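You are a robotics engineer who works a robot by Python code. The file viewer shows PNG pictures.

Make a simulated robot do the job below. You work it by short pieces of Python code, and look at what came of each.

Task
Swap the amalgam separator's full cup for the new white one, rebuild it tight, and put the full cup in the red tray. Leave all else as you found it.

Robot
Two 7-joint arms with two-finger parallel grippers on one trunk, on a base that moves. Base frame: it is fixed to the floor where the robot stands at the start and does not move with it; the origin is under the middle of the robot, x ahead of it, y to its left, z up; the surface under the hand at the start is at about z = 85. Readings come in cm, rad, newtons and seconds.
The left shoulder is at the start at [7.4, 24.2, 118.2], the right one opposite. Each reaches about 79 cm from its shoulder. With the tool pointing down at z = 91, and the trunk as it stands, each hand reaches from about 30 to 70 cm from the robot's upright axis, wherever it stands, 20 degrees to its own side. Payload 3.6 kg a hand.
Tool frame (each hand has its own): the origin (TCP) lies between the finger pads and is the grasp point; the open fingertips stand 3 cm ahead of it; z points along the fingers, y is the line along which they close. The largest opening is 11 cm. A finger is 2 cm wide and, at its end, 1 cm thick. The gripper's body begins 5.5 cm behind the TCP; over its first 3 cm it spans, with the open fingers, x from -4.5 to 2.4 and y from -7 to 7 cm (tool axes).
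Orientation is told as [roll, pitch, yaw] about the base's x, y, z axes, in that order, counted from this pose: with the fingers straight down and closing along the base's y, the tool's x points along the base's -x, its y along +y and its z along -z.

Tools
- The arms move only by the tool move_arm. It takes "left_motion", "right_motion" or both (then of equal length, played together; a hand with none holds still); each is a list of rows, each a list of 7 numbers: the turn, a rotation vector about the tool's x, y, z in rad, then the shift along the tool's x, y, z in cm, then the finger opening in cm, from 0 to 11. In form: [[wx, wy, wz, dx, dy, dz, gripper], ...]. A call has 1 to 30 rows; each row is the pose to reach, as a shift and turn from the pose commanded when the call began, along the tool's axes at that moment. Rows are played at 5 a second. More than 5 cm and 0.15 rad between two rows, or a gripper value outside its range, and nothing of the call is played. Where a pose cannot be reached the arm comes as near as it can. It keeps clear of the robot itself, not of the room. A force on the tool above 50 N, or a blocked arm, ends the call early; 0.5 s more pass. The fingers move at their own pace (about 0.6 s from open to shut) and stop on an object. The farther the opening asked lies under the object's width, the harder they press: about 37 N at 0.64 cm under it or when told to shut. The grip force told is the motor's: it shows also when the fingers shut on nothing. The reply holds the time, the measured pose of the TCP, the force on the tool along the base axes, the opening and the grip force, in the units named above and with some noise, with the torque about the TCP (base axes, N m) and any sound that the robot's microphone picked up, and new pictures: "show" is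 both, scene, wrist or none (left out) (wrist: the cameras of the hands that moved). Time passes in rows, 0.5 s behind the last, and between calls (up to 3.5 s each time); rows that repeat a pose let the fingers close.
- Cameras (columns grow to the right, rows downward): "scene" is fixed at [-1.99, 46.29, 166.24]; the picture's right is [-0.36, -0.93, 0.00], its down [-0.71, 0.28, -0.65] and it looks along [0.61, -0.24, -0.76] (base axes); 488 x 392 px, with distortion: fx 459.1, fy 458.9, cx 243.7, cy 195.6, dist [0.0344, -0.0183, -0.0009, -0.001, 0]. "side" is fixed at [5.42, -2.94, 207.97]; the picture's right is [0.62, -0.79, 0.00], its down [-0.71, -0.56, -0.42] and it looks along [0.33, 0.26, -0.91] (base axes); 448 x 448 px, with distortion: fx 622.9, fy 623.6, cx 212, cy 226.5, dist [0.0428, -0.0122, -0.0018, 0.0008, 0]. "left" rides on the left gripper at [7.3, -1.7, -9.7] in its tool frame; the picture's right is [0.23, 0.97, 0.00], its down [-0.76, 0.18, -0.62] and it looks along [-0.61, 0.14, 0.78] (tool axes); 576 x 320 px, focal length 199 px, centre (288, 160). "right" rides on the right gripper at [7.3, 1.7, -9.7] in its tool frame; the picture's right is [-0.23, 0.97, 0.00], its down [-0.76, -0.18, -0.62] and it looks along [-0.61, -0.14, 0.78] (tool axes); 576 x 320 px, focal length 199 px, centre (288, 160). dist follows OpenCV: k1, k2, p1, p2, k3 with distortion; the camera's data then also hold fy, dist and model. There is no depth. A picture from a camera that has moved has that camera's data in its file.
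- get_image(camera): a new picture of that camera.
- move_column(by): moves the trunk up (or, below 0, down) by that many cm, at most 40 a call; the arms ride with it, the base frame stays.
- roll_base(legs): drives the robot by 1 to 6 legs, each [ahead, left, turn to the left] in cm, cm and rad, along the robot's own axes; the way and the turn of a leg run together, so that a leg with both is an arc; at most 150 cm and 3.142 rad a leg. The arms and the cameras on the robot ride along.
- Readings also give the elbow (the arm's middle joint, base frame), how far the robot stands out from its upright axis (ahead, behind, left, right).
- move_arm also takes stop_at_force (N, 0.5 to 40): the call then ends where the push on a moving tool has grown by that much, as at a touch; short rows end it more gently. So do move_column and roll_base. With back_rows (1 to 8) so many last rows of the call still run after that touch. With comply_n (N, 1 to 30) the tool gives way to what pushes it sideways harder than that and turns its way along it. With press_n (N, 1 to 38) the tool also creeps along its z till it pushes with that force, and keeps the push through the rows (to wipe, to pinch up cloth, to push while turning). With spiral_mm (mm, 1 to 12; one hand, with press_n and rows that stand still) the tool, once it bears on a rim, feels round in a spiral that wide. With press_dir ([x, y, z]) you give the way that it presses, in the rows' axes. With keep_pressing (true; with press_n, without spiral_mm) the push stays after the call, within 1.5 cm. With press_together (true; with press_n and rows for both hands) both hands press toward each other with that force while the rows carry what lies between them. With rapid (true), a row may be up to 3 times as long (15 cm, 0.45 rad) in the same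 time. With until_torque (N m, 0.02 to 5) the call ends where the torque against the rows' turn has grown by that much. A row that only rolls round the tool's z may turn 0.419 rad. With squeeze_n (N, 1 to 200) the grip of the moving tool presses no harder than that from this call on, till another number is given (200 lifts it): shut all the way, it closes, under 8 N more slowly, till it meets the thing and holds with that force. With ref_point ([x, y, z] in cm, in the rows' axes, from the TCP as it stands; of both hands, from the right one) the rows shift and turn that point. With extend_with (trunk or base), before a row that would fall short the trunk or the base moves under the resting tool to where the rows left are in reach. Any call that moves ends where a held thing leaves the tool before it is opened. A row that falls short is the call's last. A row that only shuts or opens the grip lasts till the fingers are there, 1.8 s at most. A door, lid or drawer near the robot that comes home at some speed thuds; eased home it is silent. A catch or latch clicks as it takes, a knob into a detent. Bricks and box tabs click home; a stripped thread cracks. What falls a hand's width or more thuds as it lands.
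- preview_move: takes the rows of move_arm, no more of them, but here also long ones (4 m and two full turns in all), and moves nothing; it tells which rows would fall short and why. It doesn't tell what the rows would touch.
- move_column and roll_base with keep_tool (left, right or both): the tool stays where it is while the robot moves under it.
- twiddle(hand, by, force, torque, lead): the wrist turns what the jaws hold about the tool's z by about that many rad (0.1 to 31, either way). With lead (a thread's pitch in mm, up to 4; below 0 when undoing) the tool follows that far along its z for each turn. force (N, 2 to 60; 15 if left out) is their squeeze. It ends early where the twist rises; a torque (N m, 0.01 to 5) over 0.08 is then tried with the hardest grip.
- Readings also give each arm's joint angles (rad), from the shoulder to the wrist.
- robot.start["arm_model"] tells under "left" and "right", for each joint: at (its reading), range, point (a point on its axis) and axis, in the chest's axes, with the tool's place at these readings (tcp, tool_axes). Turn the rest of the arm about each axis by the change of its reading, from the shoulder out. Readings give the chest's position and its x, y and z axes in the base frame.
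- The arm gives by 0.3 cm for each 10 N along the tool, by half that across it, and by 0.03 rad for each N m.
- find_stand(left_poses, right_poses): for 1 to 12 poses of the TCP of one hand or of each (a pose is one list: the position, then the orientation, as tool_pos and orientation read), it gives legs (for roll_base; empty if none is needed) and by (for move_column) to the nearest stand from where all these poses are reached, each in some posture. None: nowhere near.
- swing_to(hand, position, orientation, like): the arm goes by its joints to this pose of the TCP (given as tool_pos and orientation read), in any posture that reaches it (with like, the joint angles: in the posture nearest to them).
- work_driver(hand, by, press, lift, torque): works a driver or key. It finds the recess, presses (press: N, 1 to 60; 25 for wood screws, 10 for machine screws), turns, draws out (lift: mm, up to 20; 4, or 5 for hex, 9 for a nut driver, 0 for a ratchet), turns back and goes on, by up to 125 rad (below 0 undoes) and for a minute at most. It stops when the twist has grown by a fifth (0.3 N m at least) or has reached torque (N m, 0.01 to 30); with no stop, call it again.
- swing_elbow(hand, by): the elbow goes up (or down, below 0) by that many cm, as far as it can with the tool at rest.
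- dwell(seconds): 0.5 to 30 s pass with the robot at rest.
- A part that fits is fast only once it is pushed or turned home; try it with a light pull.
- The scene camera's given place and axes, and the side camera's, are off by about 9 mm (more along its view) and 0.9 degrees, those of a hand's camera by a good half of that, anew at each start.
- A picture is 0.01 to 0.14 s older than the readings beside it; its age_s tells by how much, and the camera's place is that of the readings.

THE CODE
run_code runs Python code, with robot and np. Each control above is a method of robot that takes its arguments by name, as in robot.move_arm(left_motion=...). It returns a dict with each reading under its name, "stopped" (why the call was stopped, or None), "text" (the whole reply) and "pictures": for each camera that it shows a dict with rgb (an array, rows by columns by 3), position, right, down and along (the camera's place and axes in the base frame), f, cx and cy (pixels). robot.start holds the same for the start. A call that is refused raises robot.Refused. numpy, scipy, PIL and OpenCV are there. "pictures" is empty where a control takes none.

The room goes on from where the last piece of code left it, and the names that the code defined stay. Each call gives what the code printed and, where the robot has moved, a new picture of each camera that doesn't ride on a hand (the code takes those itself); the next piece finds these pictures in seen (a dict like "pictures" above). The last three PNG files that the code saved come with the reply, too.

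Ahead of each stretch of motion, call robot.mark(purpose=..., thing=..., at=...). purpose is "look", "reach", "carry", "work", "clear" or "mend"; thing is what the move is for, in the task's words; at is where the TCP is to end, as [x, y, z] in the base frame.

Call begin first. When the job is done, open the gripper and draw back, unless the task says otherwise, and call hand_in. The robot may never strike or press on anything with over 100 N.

Request:
begin()

```text
The code runs in /workdir/runs/start0.
clock: 0.0
left_tool_pos: [40.63, 31.27, 101.28]
left_orientation: [0.002, 0.0, 0.001]
left_wrist_force: [0.1, 0.0, -0.2]
left_moment: [-0.01, 0.02, -0.01]
left_gripper_width: 11.01
left_grip_force: 0.0
left_joint angles: [1.358, 1.176, -1.073, 2.142, 2.33, -2.224, 1.719]
left_elbow: [21.4, 52.26, 114.57]
right_tool_pos: [40.95, -3.6, 107.65]
right_orientation: [-0.001, 0.001, 0.001]
right_wrist_force: [0.9, 0.3, 0.3]
right_moment: [-0.04, -0.01, -0.02]
right_gripper_width: 11.01
right_grip_force: 0.1
right_joint angles: [2.1, 0.346, -1.714, 1.874, -1.775, 1.756, -2.201]
right_elbow: [35.72, -32.07, 128.96]
trunk travel left (down, up): [-29.8, 46.5]
robot x, y, heading: [0.02, -0.01, -0.003]
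stands out: [46.9, 27.3, 59.2, 37.8]
chest position: [5.5, -0.03, 118.36]
chest axes: [[0.9887, 0.0, -0.15], [0.0, 1.0, -0.0001], [0.15, 0.0001, 0.9887]]
at 0 s; pictures: scene, side
```

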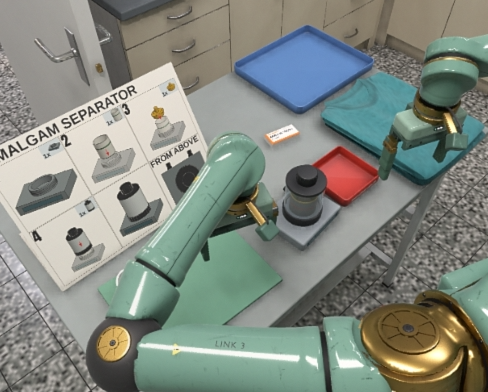

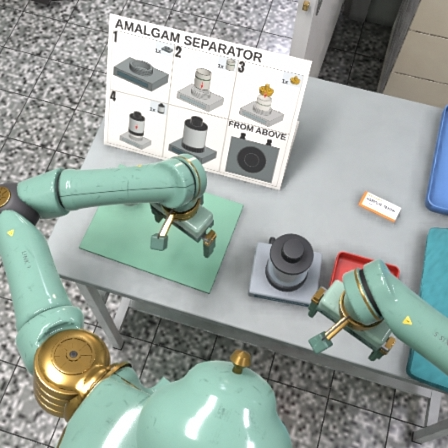

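```python
from PIL import Image
import cv2
print(robot.start.keys())
P={}
for c in ['scene','side','left','right']:
    r=robot.get_image(camera=c)
    P[c]=r['pictures'][c]
    print(c,{k:v for k,v in P[c].items() if k!='rgb'})
def save(p,name,box=None,s=3):
    im=Image.fromarray(p['rgb'] if isinstance(p,dict) else p)
    if box: im=im.crop(box)
    im=im.resize((int(im.width*s),int(im.height*s)),Image.LANCZOS)
    im.save(name)
save(P['side'],'a.png',(90,0,330,200),5)
save(P['left'],'b.png',None,2)
save(P['right'],'c.png',None,2)
print(robot.start['arm_model'])
```

```text
dict_keys(['stopped', 'text', 'clock', 'left_tool_pos', 'left_orientation', 'left_wrist_force', 'left_moment', 'left_gripper_width', 'left_grip_force', 'left_joint angles', 'left_elbow', 'right_tool_pos', 'right_orientation', 'right_wrist_force', 'right_moment', 'right_gripper_width', 'right_grip_force', 'right_joint angles', 'right_elbow', 'trunk travel left (down, up)', 'robot x, y, heading', 'stands out', 'chest position', 'chest axes', 'pictures', 'arm_model'])
scene {'position': array([ -1.99,  46.29, 166.24]), 'right': array([-0.3642, -0.9313,  0.    ]), 'down': array([-0.706 ,  0.2761, -0.6522]), 'along': array([ 0.6074, -0.2375, -0.7581]), 'f': 459.1, 'cx': 243.7, 'cy': 195.6, 'fy': 458.9, 'dist': array([ 0.0344, -0.0183, -0.0009, -0.001 ,  0.    ]), 'model': 'radial', 'age_s': 0.029}
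side {'position': array([  5.42,  -2.94, 207.97]), 'right': array([ 0.6185, -0.7858,  0.    ]), 'down': array([-0.7149, -0.5627, -0.4151]), 'along': array([ 0.3262,  0.2567, -0.9098]), 'f': 622.9, 'cx': 212.0, 'cy': 226.5, 'fy': 623.6, 'dist': array([ 0.0428, -0.0122, -0.0018,  0.0008,  0.    ]), 'model': 'radial', 'age_s': 0.024}
left {'position': array([ 33.25,  29.4 , 110.91]), 'right': array([-2.281e-01,  9.736e-01, -6.000e-04]), 'down': array([0.7608, 0.1786, 0.6239]), 'along': array([ 0.6075,  0.1418, -0.7815]), 'f': 198.7, 'cx': 288.0, 'cy': 160.0, 'age_s': 0.027}
right {'position': array([ 33.77,  -1.78, 117.32]), 'right': array([ 2.275e-01,  9.738e-01, -8.000e-04]), 'down': array([ 0.7625, -0.1777,  0.6221]), 'along': array([ 0.6056, -0.1421, -0.7829]), 'f': 198.7, 'cx': 288.0, 'cy': 160.0, 'age_s': 0.032}
{'left': {'at': [1.35734, 1.176, -1.07408, 2.14134, 2.33089, -2.22337, 1.71985], 'range': [[-1.15192, 2.96706], [-0.40143, 2.56563], [-2.56563, 2.56563], [0.03491, 2.51327], [-2.86234, 2.86234], [-2.86234, 2.86234], [-3.00197, 3.00197]], 'point': [[1.93, 17.35, 0.02], [1.93, 24.15, 0.02], [5.45, 32.79, -0.74], [16.27, 51.97, -1.65], [23.66, 46.48, 1.3], [34.42, 31.15, 7.01], [35.25, 31.15, 1.57]], 'axis': [[0.0, -1.0, -0.0001], [0.2114, -0.0001, 0.9774], [-0.3759, -0.9231, 0.0812], [0.2441, -0.1831, -0.9523], [-0.5493, 0.7832, -0.2914], [-0.922, 0.128, 0.3655], [-0.1505, 0.0004, 0.9886]], 'slides': [False, False, False, False, False, False, False], 'tcp': [37.28, 31.14, -11.78], 'tool_axes': [[-0.9886, -0.0009, -0.1505], [-0.0009, 1.0, -0.0005], [0.1505, -0.0004, -0.9886]]}, 'right': {'at': [2.09876, 0.34592, -1.71426, 1.87379, -1.77535, 1.7558, -2.20103], 'range': [[-1.15192, 2.96706], [-0.40143, 2.56563], [-2.56563, 2.56563], [0.03491, 2.51327], [-2.86234, 2.86234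], [-2.86234, 2.86234], [-3.00197, 3.00197]], 'point': [[1.94, -17.38, 0.02], [1.94, -24.19, 0.02], [9.54, -27.36, 4.46], [28.34, -32.05, 14.95], [31.86, -23.06, 15.41], [33.88, -3.68, 13.5], [34.7, -3.68, 8.06]], 'axis': [[0.0, -1.0, -0.0001], [0.5043, 0.0001, -0.8635], [0.8124, -0.3391, 0.4744], [-0.4572, 0.1344, 0.8791], [0.103, 0.9899, -0.0977], [-0.617, 0.5103, -0.599], [0.1495, 0.0002, -0.9888]], 'slides': [False, False, False, False, False, False, False], 'tcp': [36.72, -3.67, -5.29], 'tool_axes': [[-0.9888, -0.0001, -0.1495], [-0.0001, 1.0, 0.0002], [0.1495, 0.0002, -0.9888]]}}
at 0 s; pictures: a.png, b.png, c.png
```

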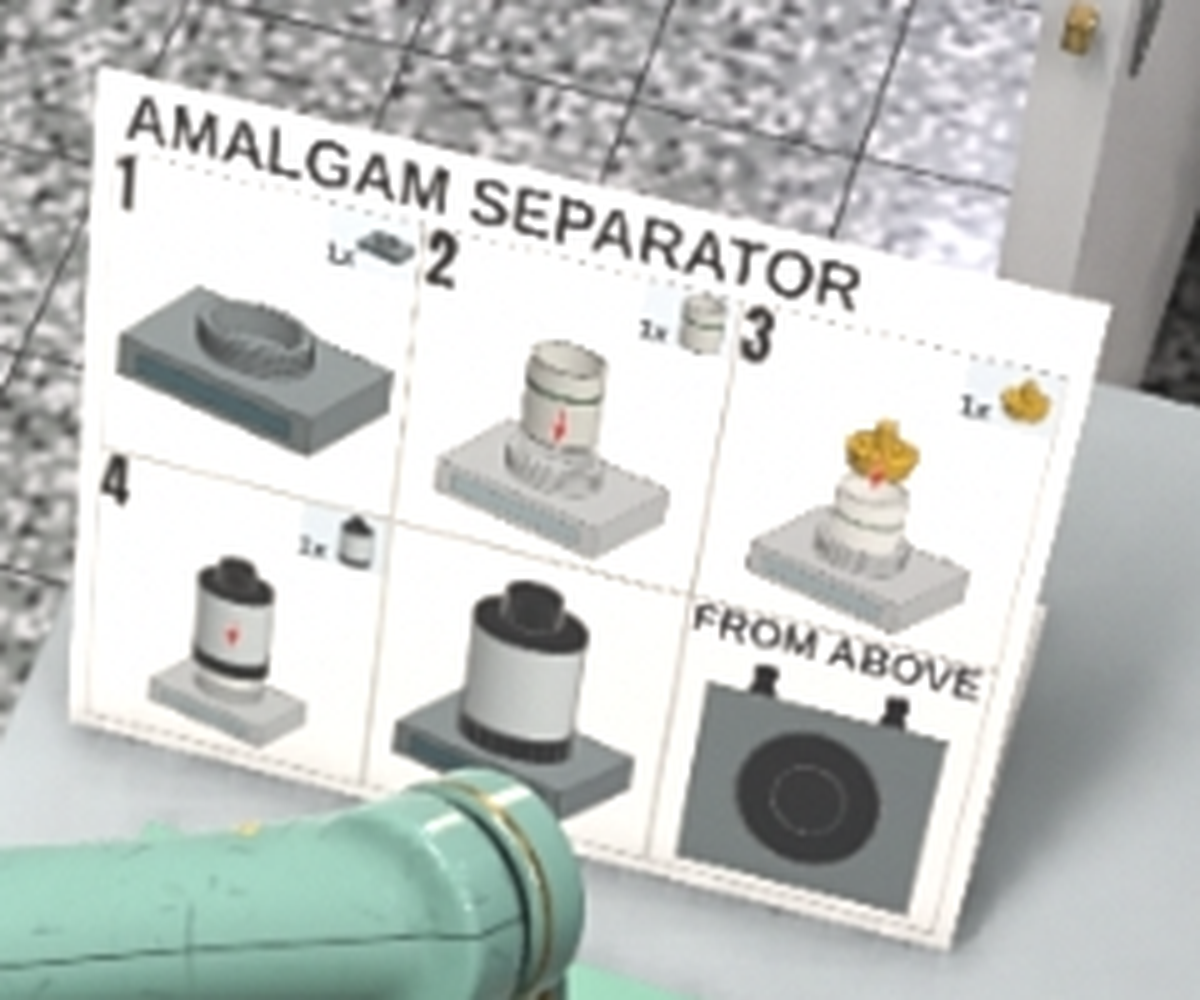

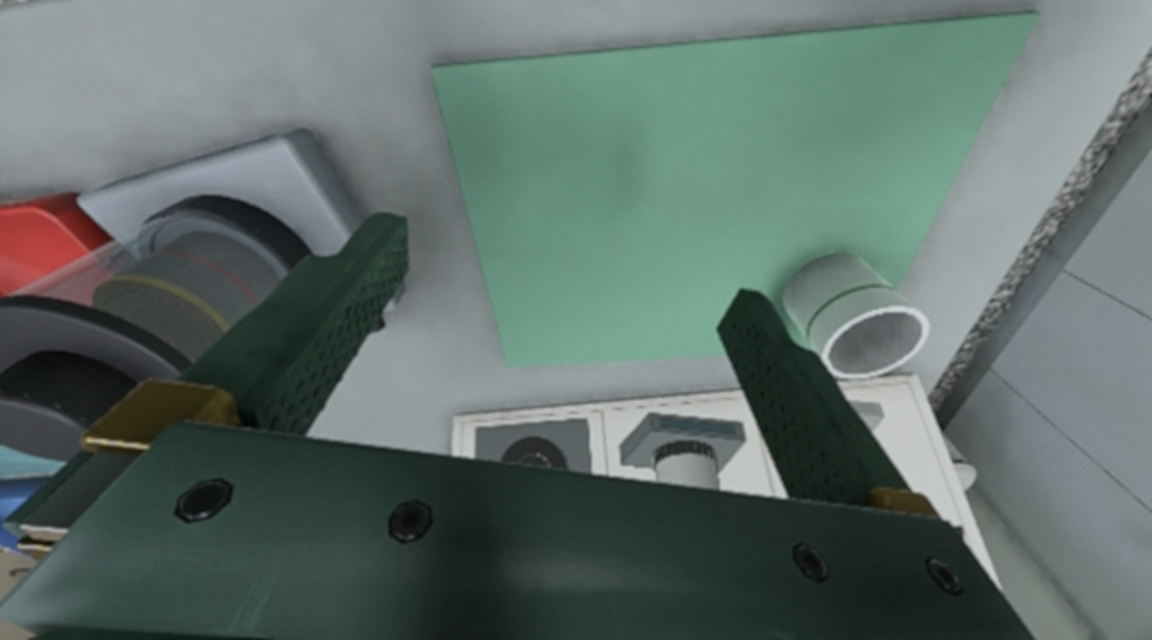

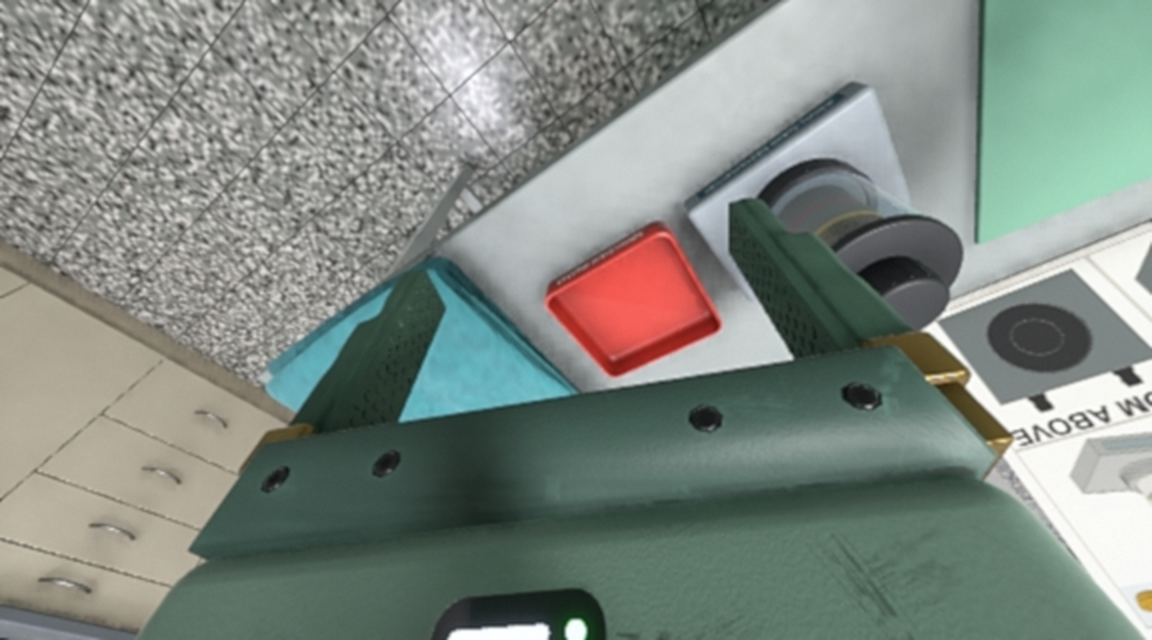

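```python
def grab(c,n=6):
    ps=[robot.get_image(camera=c)['pictures'][c] for _ in range(n)]
    p=dict(ps[-1]); p['rgb']=np.mean([q['rgb'].astype(float) for q in ps],0).round().astype(np.uint8)
    for k in ['position','right','down','along']: p[k]=np.mean([q[k] for q in ps],0)
    return p
P={c:grab(c) for c in ['scene','side','left','right']}
save(P['scene'],'a.png',(250,110,400,270),7)
save(P['side'],'b.png',(230,180,420,320),6)
save(P['scene'],'c.png',(0,55,220,305),5)
```

```text
at 0 s; pictures: a.png, b.png, c.png
```

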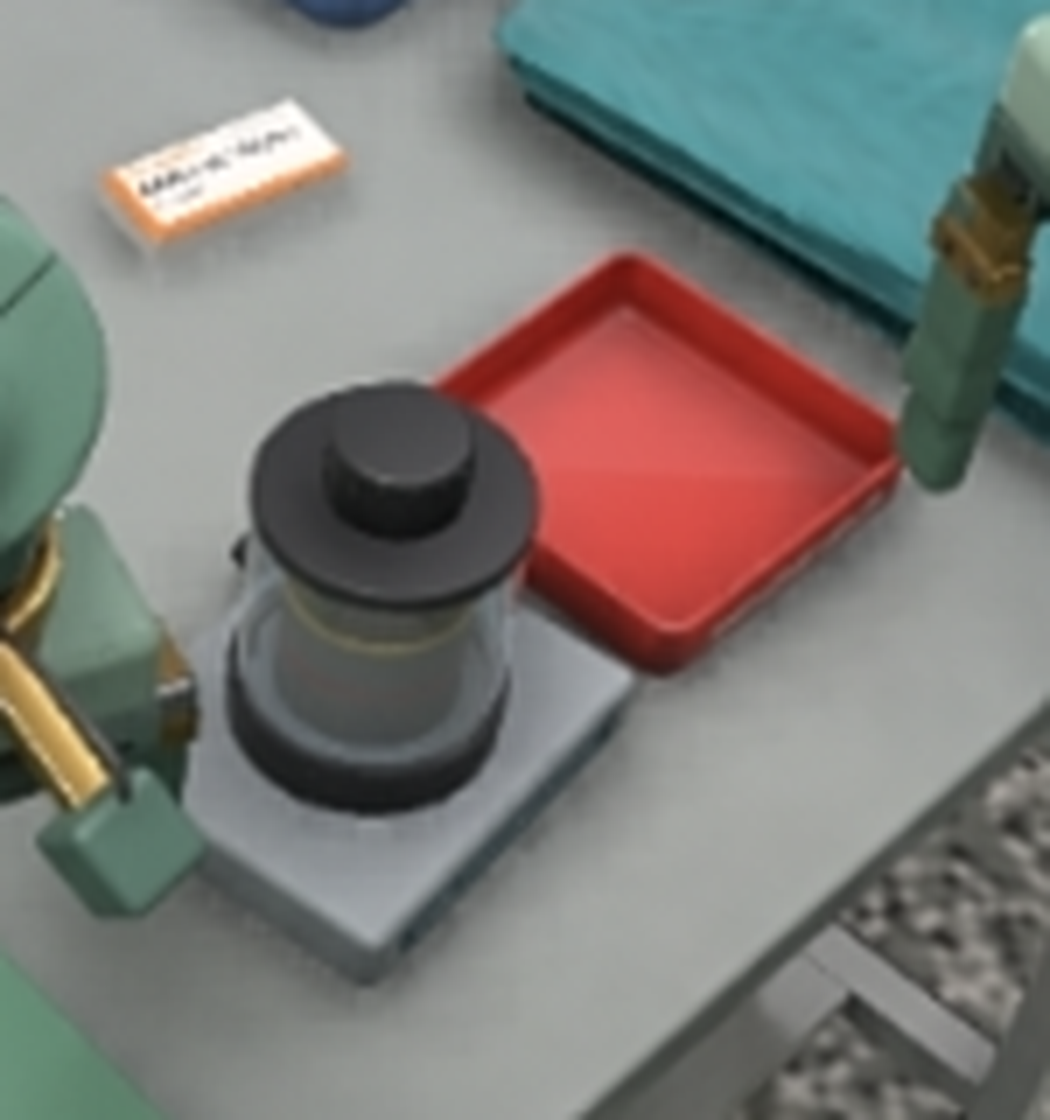

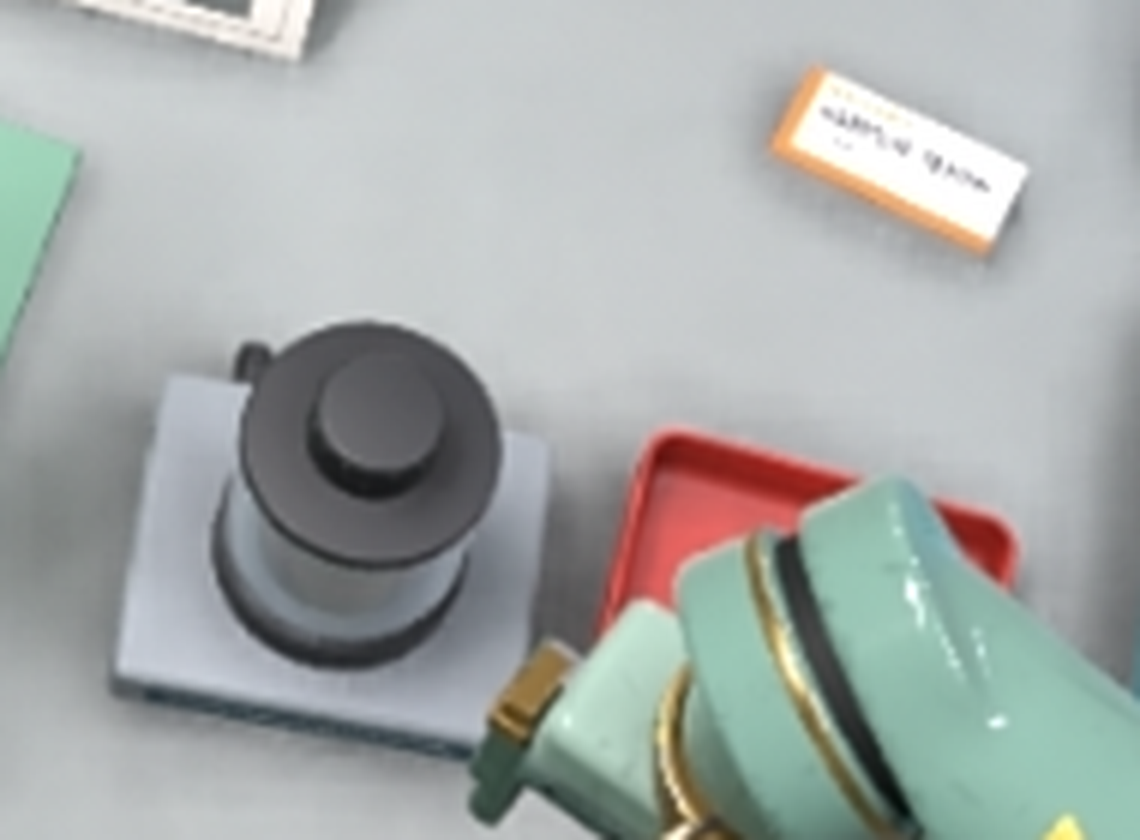

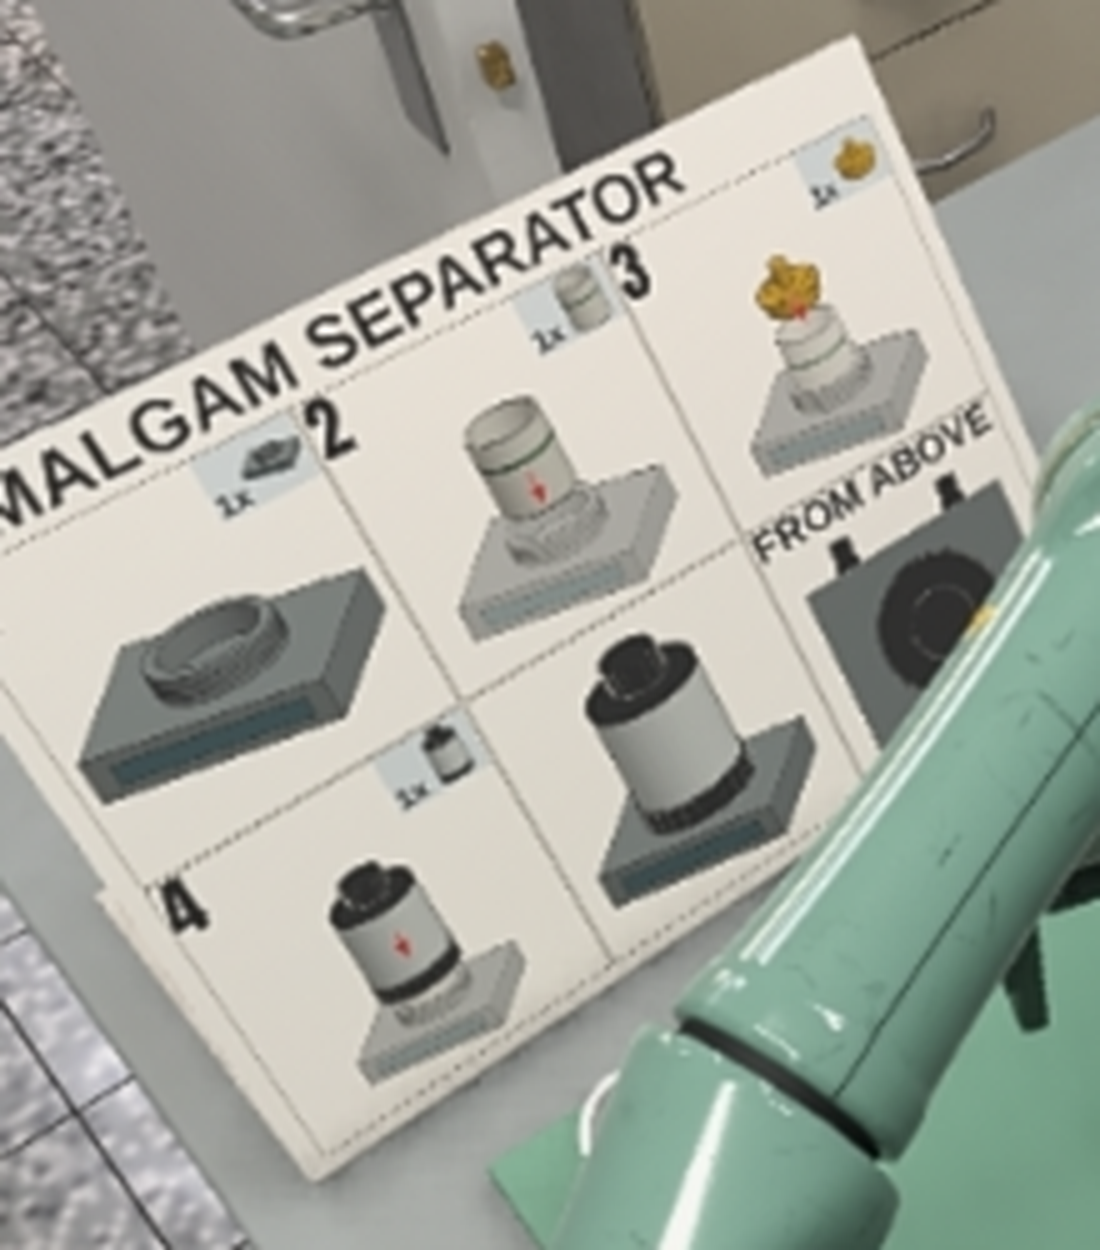

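```python
from scipy.spatial.transform import Rotation as Rot, Slerp
from scipy.optimize import least_squares
np.set_printoptions(precision=3,suppress=True,linewidth=150)
def ray(p,uv):
    K=np.array([[p['f'],0,p['cx']],[0,p.get('fy',p['f']),p['cy']],[0,0,1]])
    d=np.array(p.get('dist',np.zeros(5)),float)
    x,y=cv2.undistortPoints(np.array([[uv]],float),K,d)[0,0]
    v=x*p['right']+y*p['down']+p['along']
    return v/np.linalg.norm(v)
def proj(p,X):
    X=np.atleast_2d(np.array(X,float))-p['position']
    x=X@p['right']/(X@p['along']); y=X@p['down']/(X@p['along'])
    k1,k2,p1,p2,k3=p.get('dist',np.zeros(5))
    r2=x*x+y*y; s=1+k1*r2+k2*r2**2+k3*r2**3
    xd=x*s+2*p1*x*y+p2*(r2+2*x*x); yd=y*s+p1*(r2+2*y*y)+2*p2*x*y
    return np.c_[p['cx']+p['f']*xd,p['cy']+p.get('fy',p['f'])*yd]
def onz(p,uv,z):
    v=ray(p,uv); return p['position']+v*(z-p['position'][2])/v[2]
def tri(obs):
    A=np.zeros((3,3));b=np.zeros(3)
    for p,uv in obs:
        v=ray(p,uv);M=np.eye(3)-np.outer(v,v);A+=M;b+=M@p['position']
    X=np.linalg.solve(A,b)
    return X,[round(float(np.linalg.norm(np.cross(X-p['position'],ray(p,uv)))),2) for p,uv in obs]
def px(u,v,box,s): return (box[0]+u/s-0.5,box[1]+v/s-0.5)
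sc=lambda u,v:(P['scene'],px(u,v,(250,110),7))
sd=lambda u,v:(P['side'],px(u,v,(230,180),6))
rr=lambda u,v:(P['right'],px(u,v,(0,0),2))
ll=lambda u,v:(P['left'],px(u,v,(0,0),2))
print('knob top',tri([sc(402,436),sd(381,411)]))
print('lid top',tri([sc(395,492),sd(371,443)]))
print('base corner near-left',tri([sc(372,950),sd(113,672),ll(287,138),rr(868,88)]))
print('base corner near-left',tri([sc(372,950),sd(113,672)]), tri([ll(287,138),rr(868,88)]))
print('base corner near-right',tri([sc(634,680),ll(78,198),rr(688,212)]))
print('mat corner',tri([(P['scene'],(283,280)),(P['side'],(209.5,292.5)),ll(433,67)]))
print('mat corner2',tri([sd(80,152),ll(507,366),rr(978,242)]))
for uv in [(113,672),(170,378),(549,438)]: print(onz(*sd(*uv),87.5))
print('tray',tri([sc(625,255),rr(612,376)]),tri([sc(672,635),rr(660,226)]),tri([sd(665,430),rr(721,325)]))
save(P['left'],'a.png',(0,40,220,260),5)
save(P['left'],'b.png',(360,100,500,220),8)
save(P['right'],'c.png',(330,30,500,180),7)
```

```text
knob top (array([ 49.489,  12.778, 102.668]), [0.58, 0.58])
lid top (array([ 49.377,  12.75 , 100.471]), [0.63, 0.63])
base corner near-left (array([42.173, 15.768, 88.609]), [1.05, 0.79, 0.08, 0.6])
base corner near-left (array([41.554, 16.166, 90.495]), [0.71, 0.71]) (array([42.19 , 15.475, 88.033]), [0.12, 0.12])
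base corner near-right (array([48.258,  3.77 , 88.986]), [0.92, 0.16, 0.76])
mat corner (array([37.272, 22.629, 87.714]), [0.6, 0.62, 0.37])
mat corner2 (array([57.7  , 29.04 , 86.213]), [0.48, 0.73, 0.6])
[41.792 16.304 87.5  ]
[51.667 21.203 87.5  ]
[57.975  9.529 87.5  ]
tray (array([66.084, -5.478, 87.848]), [0.98, 0.98]) (array([49.355,  1.685, 88.813]), [1.08, 1.08]) (array([61.085,  6.518, 86.766]), [0.09, 0.09])
at 0 s; pictures: a.png, b.png, c.png
```

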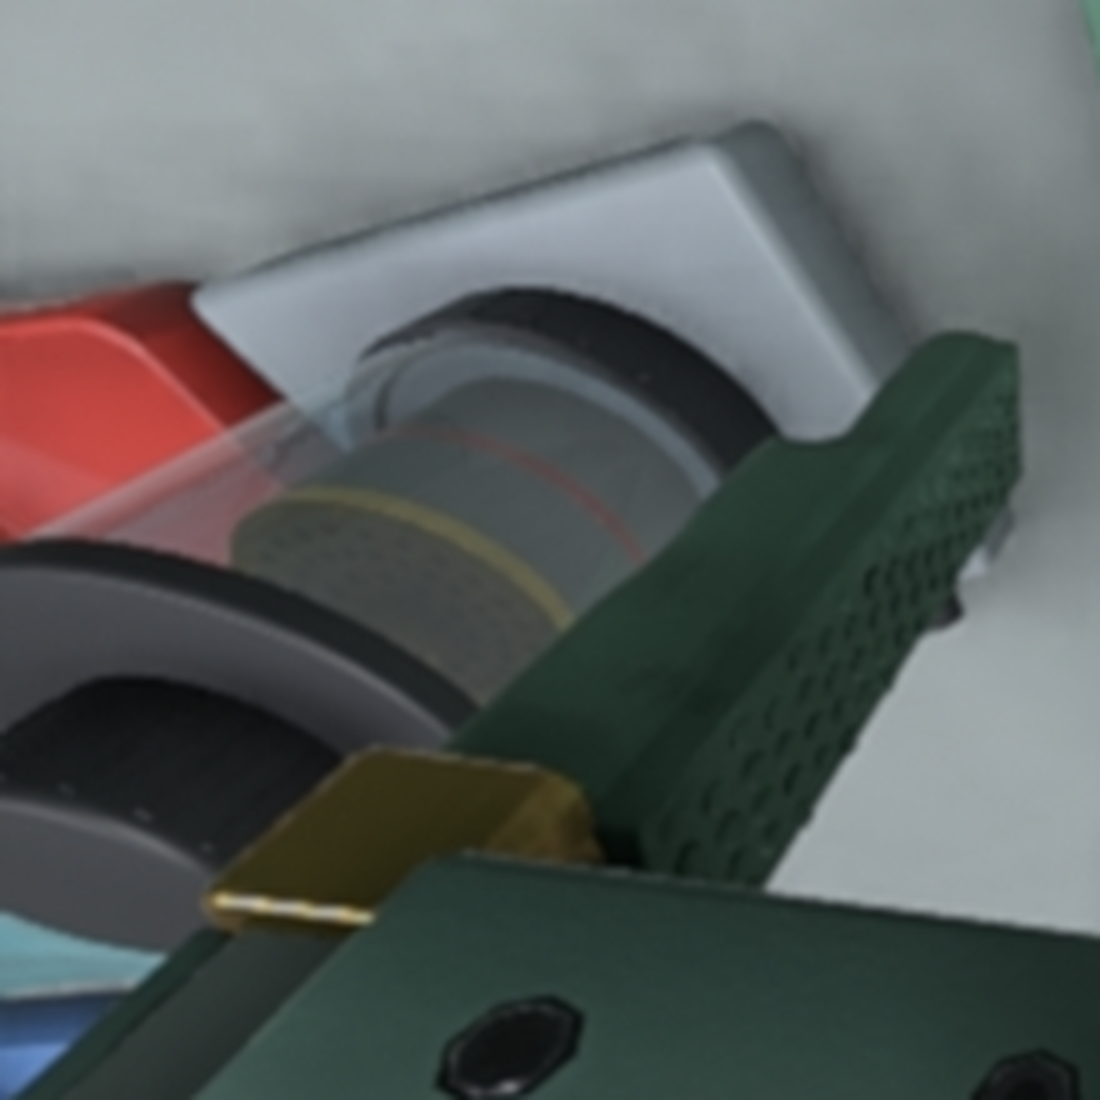

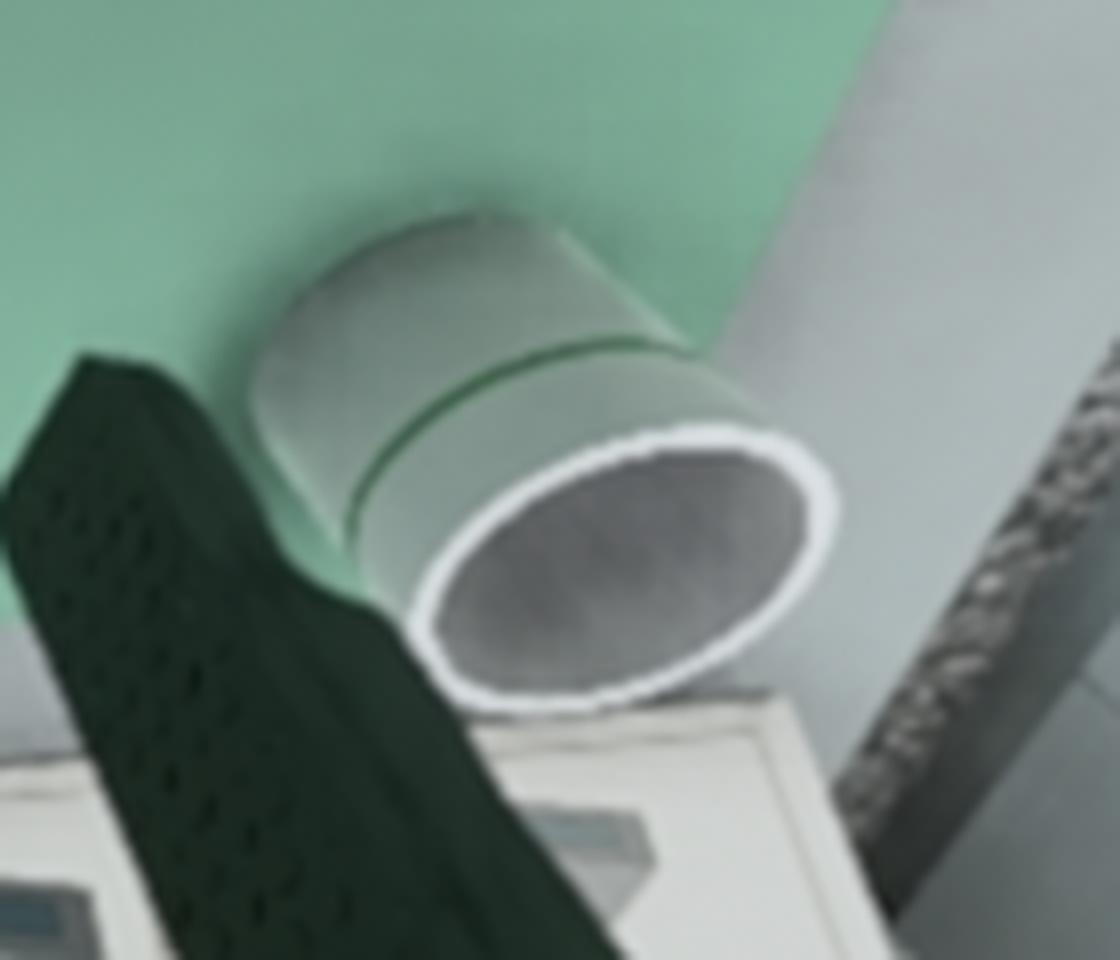

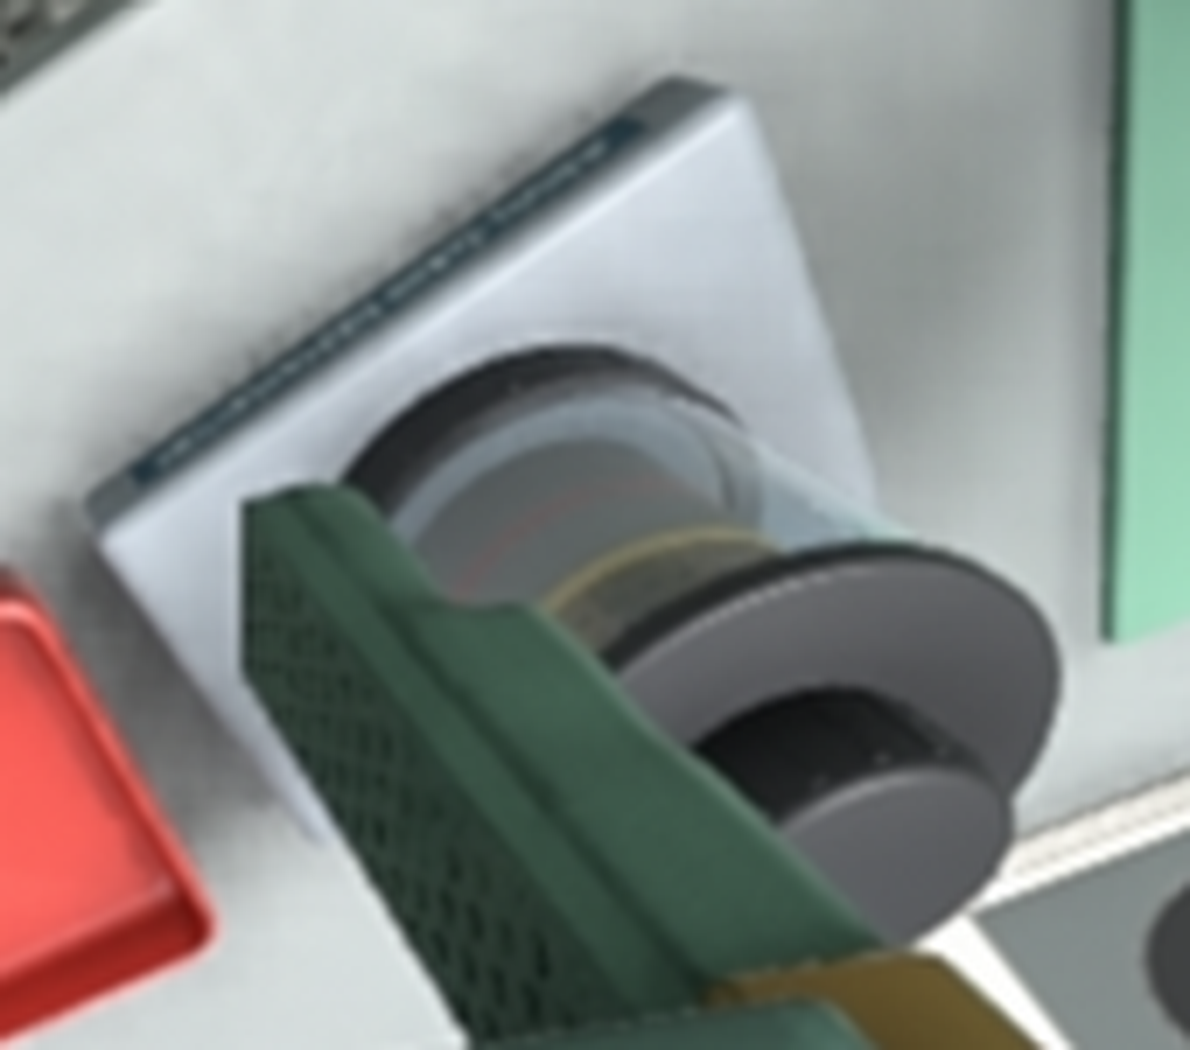

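```python
R0=np.diag([-1.,1,-1])
def Rof(o): return Rot.from_euler('xyz',o).as_matrix()@R0
def oof(R): return Rot.from_matrix(R@R0).as_euler('xyz')
S=robot.start
for h in ['left','right']:
    R=Rof(S[h+'_orientation']);t=np.array(S[h+'_tool_pos'])
    print(h,R.T@(P[h]['position']-t))
    for y in (-5.5,5.5):
        print([ (2*(proj(P[h],t+R@np.array([x,y,3]))[0]+.5)).round() for x in (-1,0,1)])
from PIL import ImageDraw
def tiles(items,name,w=24,s=12,cols=4):
    rows=(len(items)+cols-1)//cols
    out=Image.new('RGB',(cols*w*s,rows*w*s))
    for i,(p,(u,v)) in enumerate(items):
        u0,v0=int(round(u))-w//2,int(round(v))-w//2
        im=Image.fromarray(p['rgb']).crop((u0,v0,u0+w,v0+w)).resize((w*s,w*s),Image.BICUBIC)
        d=ImageDraw.Draw(im); cx,cy=(u-u0+.5)*s,(v-v0+.5)*s
        d.ellipse((cx-2,cy-2,cx+2,cy+2),fill=(255,0,255))
        d.text((3,3),f'{i}: {u:.1f},{v:.1f}',fill=(255,255,0)); d.rectangle((0,0,w*s-1,w*s-1),outline=(0,0,0))
        out.paste(im,((i%cols)*w*s,(i//cols)*w*s))
    out.save(name)
save(P['side'],'a.png',(40,120,300,320),5)
save(P['scene'],'b.png',(40,170,300,330),5)
save(P['right'],'c.png',(170,80,400,220),6)
```

```text
left [ 7.382 -1.843 -9.634]
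[array([428., 262.]), array([428., 237.]), array([428., 211.])]
[array([708., 316.]), array([719., 297.]), array([731., 275.])]
right [ 7.188  1.818 -9.665]
[array([446., 313.]), array([435., 292.]), array([422., 271.])]
[array([728., 257.]), array([728., 232.]), array([728., 205.])]
at 0 s; pictures: a.png, b.png, c.png
```

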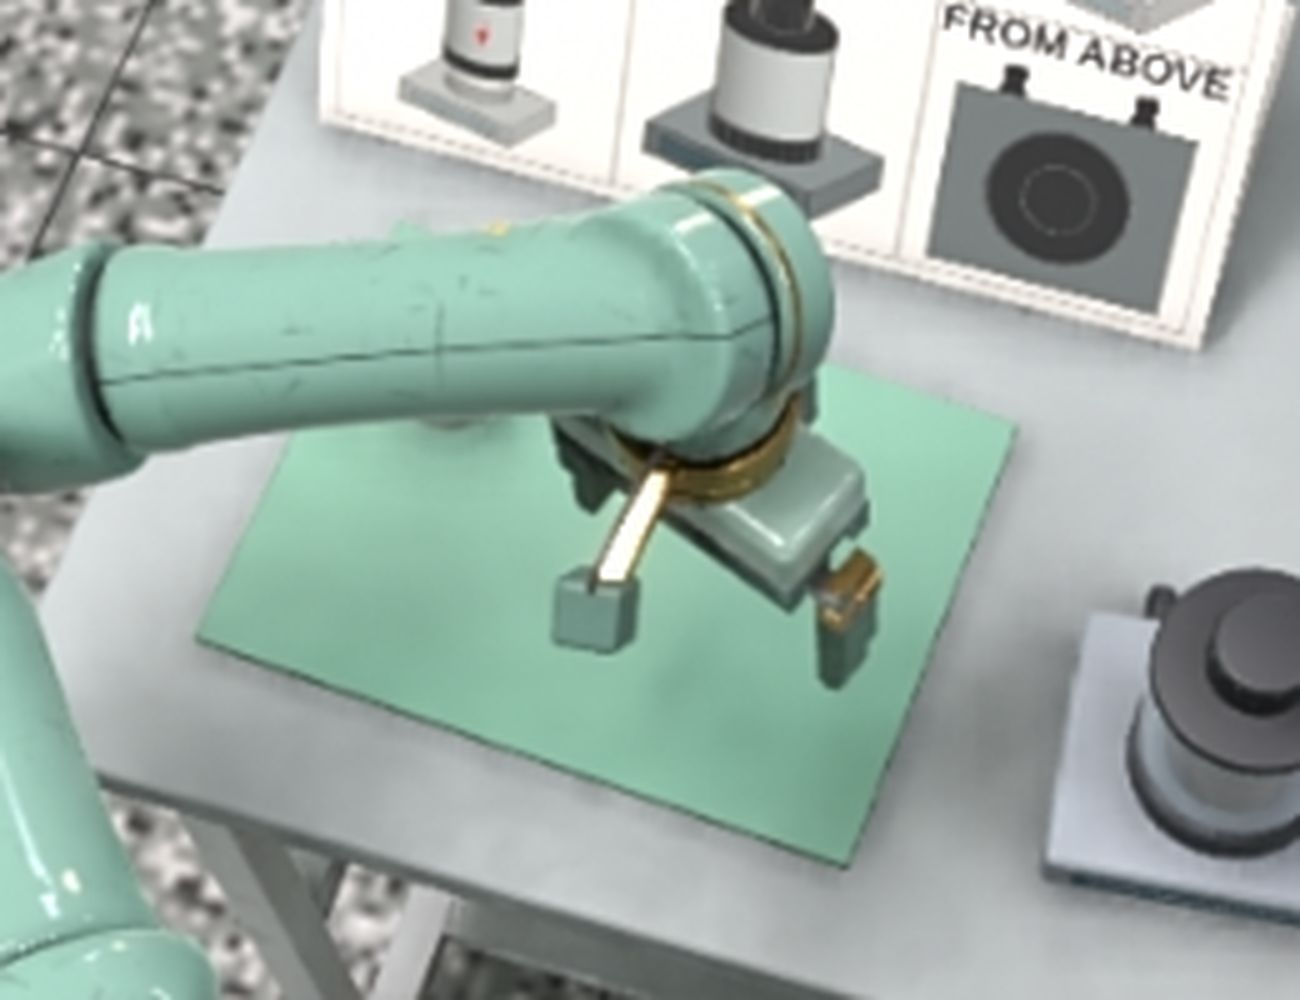

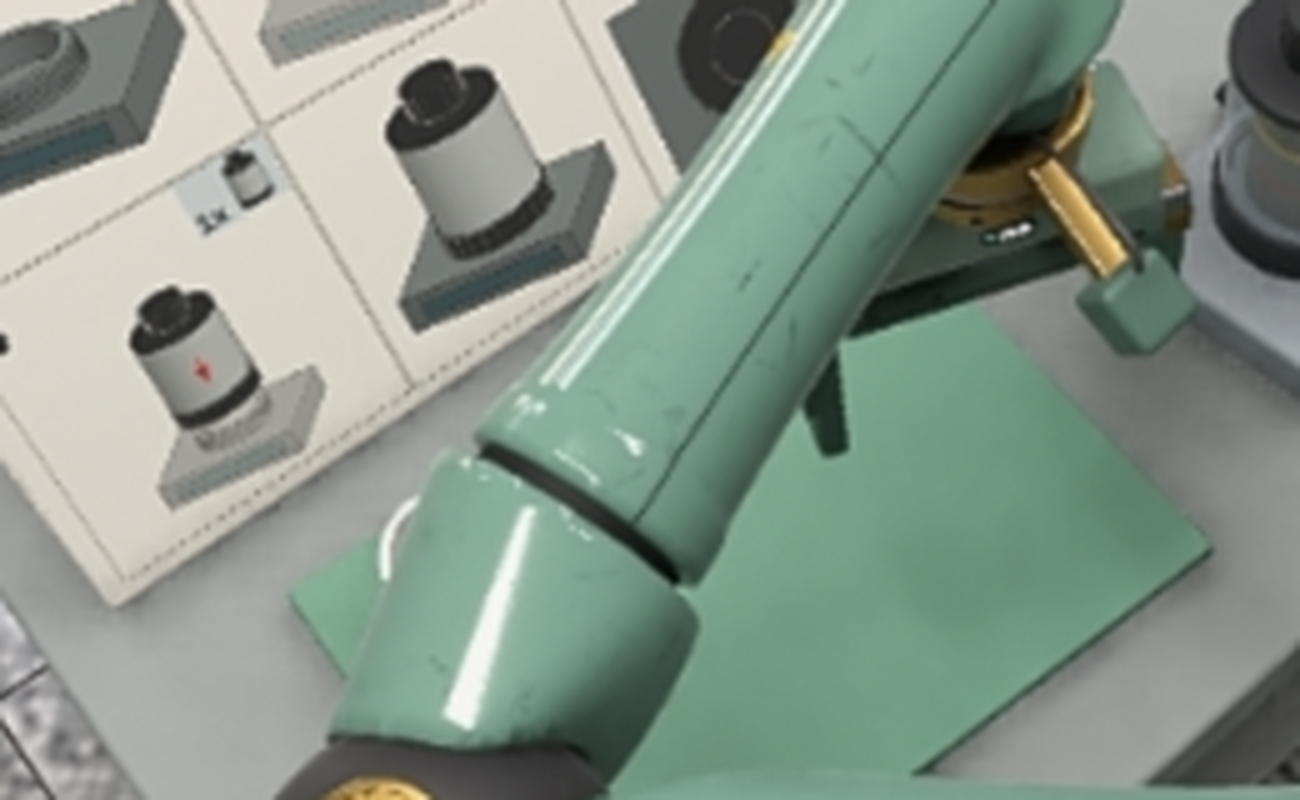

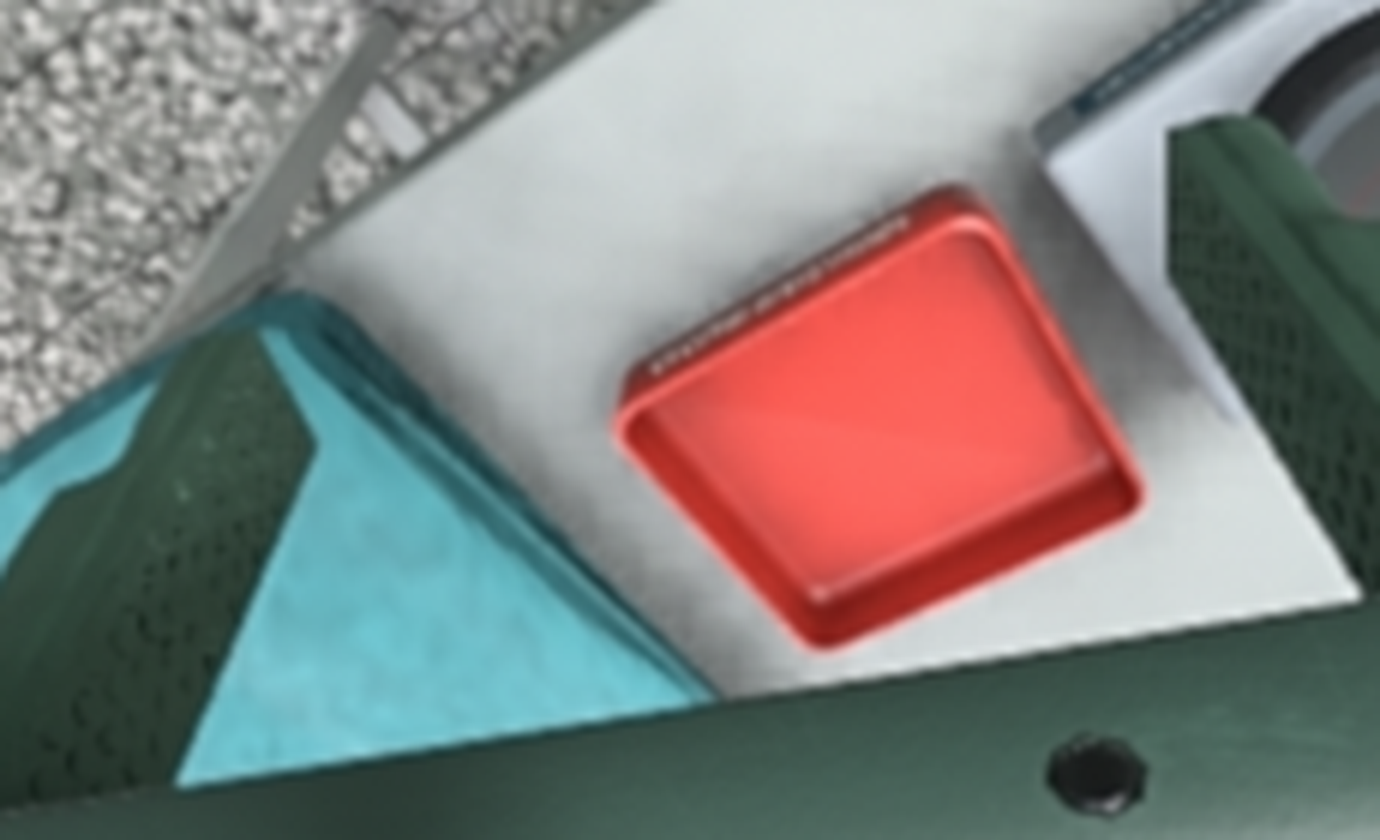

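```python
MOUNT={'left':dict(p=np.array([7.3,-1.7,-9.7])),'right':dict(p=np.array([7.3,1.7,-9.7]))}
for h in MOUNT:
    Rs=[];ts=[]
    for i in range(8):
        r=robot.get_image(camera=h);p=r['pictures'][h]
        if i==0: print([k for k in r.keys()])
        st=r if h+'_tool_pos' in r else S
        R=Rof(st[h+'_orientation']);t=np.array(st[h+'_tool_pos'])
        ts.append(R.T@(p['position']-t));Rs.append(R.T@np.c_[p['right'],p['down'],p['along']])
    print(np.mean(ts,0),np.std(ts,0));print(np.mean(Rs,0))
    print(P[h]['position'])
```

```text
['stopped', 'text', 'taken', 'pictures']
[ 7.382 -1.843 -9.634] [0. 0. 0.]
[[ 0.227 -0.761 -0.608]
 [ 0.974  0.179  0.14 ]
 [ 0.003 -0.624  0.782]]
[ 33.25  29.4  110.91]
['stopped', 'text', 'taken', 'pictures']
[ 7.188  1.818 -9.665] [0. 0. 0.]
[[-0.228 -0.762 -0.606]
 [ 0.974 -0.179 -0.142]
 [-0.    -0.623  0.782]]
[ 33.77  -1.78 117.32]
at 0 s; pictures: none, as the robot has not moved
```

```python
for c in P: P[c]['cam']=c
CAMS=['scene','side','left','right']
COR={c:np.zeros(6) for c in CAMS}
def cor(p,c=None):
    c=COR[p['cam']] if c is None else c
    M=np.c_[p['right'],p['down'],p['along']]
    U,_,Vt=np.linalg.svd(M);M=U@Vt
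    M2=M@Rot.from_rotvec(c[3:]).as_matrix()
    q=dict(p);q['position']=p['position']+M@c[:3];q['right'],q['down'],q['along']=M2.T
    return q
def O(p,box,s): return lambda u,v:(p,px(u,v,box,s))
sdA=O(P['side'],(40,120),5); scB=O(P['scene'],(40,170),5); rC=O(P['right'],(170,80),6); r7=O(P['right'],(330,30),7)
l5=O(P['left'],(0,40),5); l8=O(P['left'],(360,100),8); sd0=O(P['side'],(90,0),5); sc0=O(P['scene'],(0,55),5)
PTS={
'M1':[sdA(848,866),scB(1212,548),ll(433,67)],
'M2':[sdA(1017,427),ll(507,366),r7(1113,642)],
'M3':[sdA(195,637),ll(1038,14)],
'M4':[sdA(398,222),scB(289,596)],
'C1':[sdA(320,122),scB(115,607),l8(783,699)],
'C2':[sdA(1200,350),ll(453,416)],
'C3':[sd0(1111,304),sc0(853,35)],
'F0':[sdA(1058,199),scB(745,50),rr(1037,337)],
'F1':[sdA(958,82),scB(609,21)],
'F2':[sdA(1198,142),rr(980,405)],
'F3':[sdA(1160,314),rr(939,322),ll(476,428)],
'F4':[sdA(925,257),rr(1073,268),ll(590,419)],
'B1':[sc(372,950),sd(115,672),l5(712,148),r7(740,98)],
'B2':[sc(632,680),l5(195,298),r7(102,542)],
'X1':[sc(292,99),sd(1029,168)],
'X2':[sc(349,158),sd(988,254)],
'X3':[sc(157,247),sd(771,150)],
'X4':[sc(99,180),sd(815,66)],
'T1':[sc(625,255),rC(822,647),sd(1012,530)],
'T2':[sc(672,633),rC(985,220)],
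'T3':[sd(658,436),rC(1138,500)],
}
# fingertip corners in tool frame
FING=[('left',(-1,-5.5,3),l5(1018,345)),('left',(1,-5.5,3),l5(1022,470)),('left',(-1,5.5,3),l8(82,355)),('left',(1,5.5,3),ll(718,328)),
      ('right',(-1,-5.5,3),rC(258,328)),('right',(1,-5.5,3),rC(316,443)),('right',(-1,5.5,3),r7(243,503)),('right',(1,5.5,3),r7(243,672))]
FING=[(h,(-x[0],x[1],x[2]),o) for h,x,o in FING]
def toolcam(h):
    s=1 if h=='left' else -1
    return dict(cam=h,position=np.array([7.3,-1.7*s,-9.7]),right=np.array([.2276*s,.9738,0]),down=np.array([-.7617,.178*s,-.623]),along=np.array([-.6066,.1418*s,.7822]),f=198.7,cx=288.,cy=160.)
def circ_res(p,uv,c,z,r):
    X=onz(p,uv,z); d=X[:2]-c; n=d/np.linalg.norm(d)
    Y=np.r_[c+n*r,z]; t=np.r_[-n[1],n[0],0]
    a,b=proj(p,[Y,Y+0.01*t]); tt=(b-a)/np.linalg.norm(b-a)
    e=np.array(uv)-a
    return e[0]*tt[1]-e[1]*tt[0]
CIRC={
'lid':[sc(251,490),sc(539,495),sc(300,410),sc(500,422),sc(395,600),sc(300,572),sc(490,572),sd(241,440),sd(501,445),sd(370,321),sd(370,563),sd(280,358),sd(465,360),r7(1058,670),r7(1020,595),r7(880,560),r7(760,595),r7(660,660),r7(1035,765),l5(50,567),l5(200,595),l5(330,660),l5(420,725)],
'knob':[sc(331,436),sc(473,436),sc(402,382),sc(402,489),sd(318,411),sd(444,411),sd(381,470),r7(930,767),r7(1012,825),r7(975,895),r7(830,800),r7(915,942),l5(30,797),l5(130,830),l5(200,880),l5(60,938),l5(150,954)],
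'collar':[sc(226,680),sc(365,813),sc(270,778),sc(460,780),sd(211,545),sd(335,668),sd(250,632),sd(430,630),r7(570,345),r7(450,380),r7(370,450),r7(680,372),l5(530,288),l5(420,317),l5(650,325),l5(740,390)],
}
def BA(PTS,CIRC,verbose=True):
    names=list(PTS);cn=list(CIRC)
    X0=[tri([(cor(p),uv) for p,uv in PTS[n]])[0] for n in names]
    x0=np.r_[np.concatenate([COR[c] for c in CAMS]),np.concatenate(X0),AX,np.concatenate([CZ[k] for k in cn])]
    def f(x):
        C={c:x[6*i:6*i+6] for i,c in enumerate(CAMS)};res=[];cache={}
        def cc(p):
            if id(p) not in cache: cache[id(p)]=cor(p,C[p['cam']])
            return cache[id(p)]
        for c in CAMS:
            k=1 if c in('scene','side') else .6
            res+=list(C[c]/(k*np.array([.6,.6,1.2,.011,.011,.011])))
        X={n:x[24+3*i:27+3*i] for i,n in enumerate(names)}
        for n in names:
            for p,uv in PTS[n]: res+=list((proj(cc(p),X[n])[0]-uv)/(1.0 if n[0] in 'BT' else .5))
        for h,xt,(p,uv) in FING: res+=list((proj(cor(toolcam(h),C[h]),xt)[0]-uv)/1.0)
        zm=np.mean([X[m][2] for m in('M1','M2','M3','M4')])
        res+=[(X[m][2]-zm)/.03 for m in('M1','M2','M3','M4')]+[(zm-85.3)/.7]
        o=24+3*len(names);ax=x[o:o+2]
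        for j,k in enumerate(cn):
            z,r=x[o+2+2*j:o+4+2*j]
            res+=[circ_res(cc(p),uv,ax,z,r)/.6 for p,uv in CIRC[k]]
        return np.array(res)
    s=least_squares(f,x0,loss='soft_l1',x_scale='jac')
    x=s.x;sdv=np.sqrt(np.diag(np.linalg.inv(s.jac.T@s.jac)))
    for i,c in enumerate(CAMS): COR[c]=x[6*i:6*i+6];print(c,COR[c],sdv[6*i:6*i+6])
    XP={n:x[24+3*i:27+3*i] for i,n in enumerate(names)}
    if verbose:
        for n in names: print(n,XP[n])
    o=24+3*len(names);AX[:]=x[o:o+2];print('axis',AX,sdv[o:o+2])
    for j,k in enumerate(cn): CZ[k]=x[o+2+2*j:o+4+2*j];print(k,CZ[k],sdv[o+2+2*j:o+4+2*j])
    print('rms',np.sqrt(np.mean(s.fun**2)),'max',np.abs(s.fun).max())
    return XP
AX=np.array([49.5,12.5]);CZ={'lid':[99,4.2],'knob':[101,2],'collar':[88,4.4]}
XP=BA(PTS,CIRC)
```

```text
scene [ 0.046 -0.048 -1.284 -0.015 -0.002  0.003] [0.434 0.446 0.432 0.005 0.005 0.003]
side [ 0.178 -0.201 -0.233  0.001  0.003  0.004] [0.445 0.456 0.579 0.004 0.004 0.003]
left [-0.141 -0.6    1.341  0.004  0.007 -0.004] [0.08  0.085 0.097 0.004 0.005 0.003]
right [ 0.067  0.13  -0.085 -0.003 -0.    -0.   ] [0.075 0.085 0.1   0.005 0.004 0.003]
M1 [37.753 22.768 85.387]
M2 [58.284 29.293 85.394]
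M3 [28.699 51.006 85.391]
M4 [49.267 57.642 85.39 ]
C1 [51.18  64.043 85.33 ]
C2 [66.397 25.137 85.27 ]
C3 [ 80.383  30.697 111.321]
F0 [66.087 33.233 90.382]
F1 [66.135 38.855 94.417]
F2 [71.392 28.752 92.917]
F3 [65.967 27.517 86.682]
F4 [62.069 37.442 86.558]
B1 [42.392 16.034 87.576]
B2 [48.617  3.932 87.489]
X1 [78.424  1.602 86.483]
X2 [74.625  1.008 86.467]
X3 [73.53   9.33  86.023]
X4 [77.421  9.929 86.122]
T1 [65.374 -5.091 87.64 ]
T2 [49.5    2.103 88.085]
T3 [60.972  6.237 87.468]
axis [50.367 12.544] [0.102 0.085]
lid [98.166  4.077] [0.102 0.039]
knob [100.472   1.982] [0.104 0.035]
collar [88.245  4.287] [0.142 0.05 ]
rms 0.8448112996881807 max 7.69726829671265
at 0 s; pictures: none, as the robot has not moved
```

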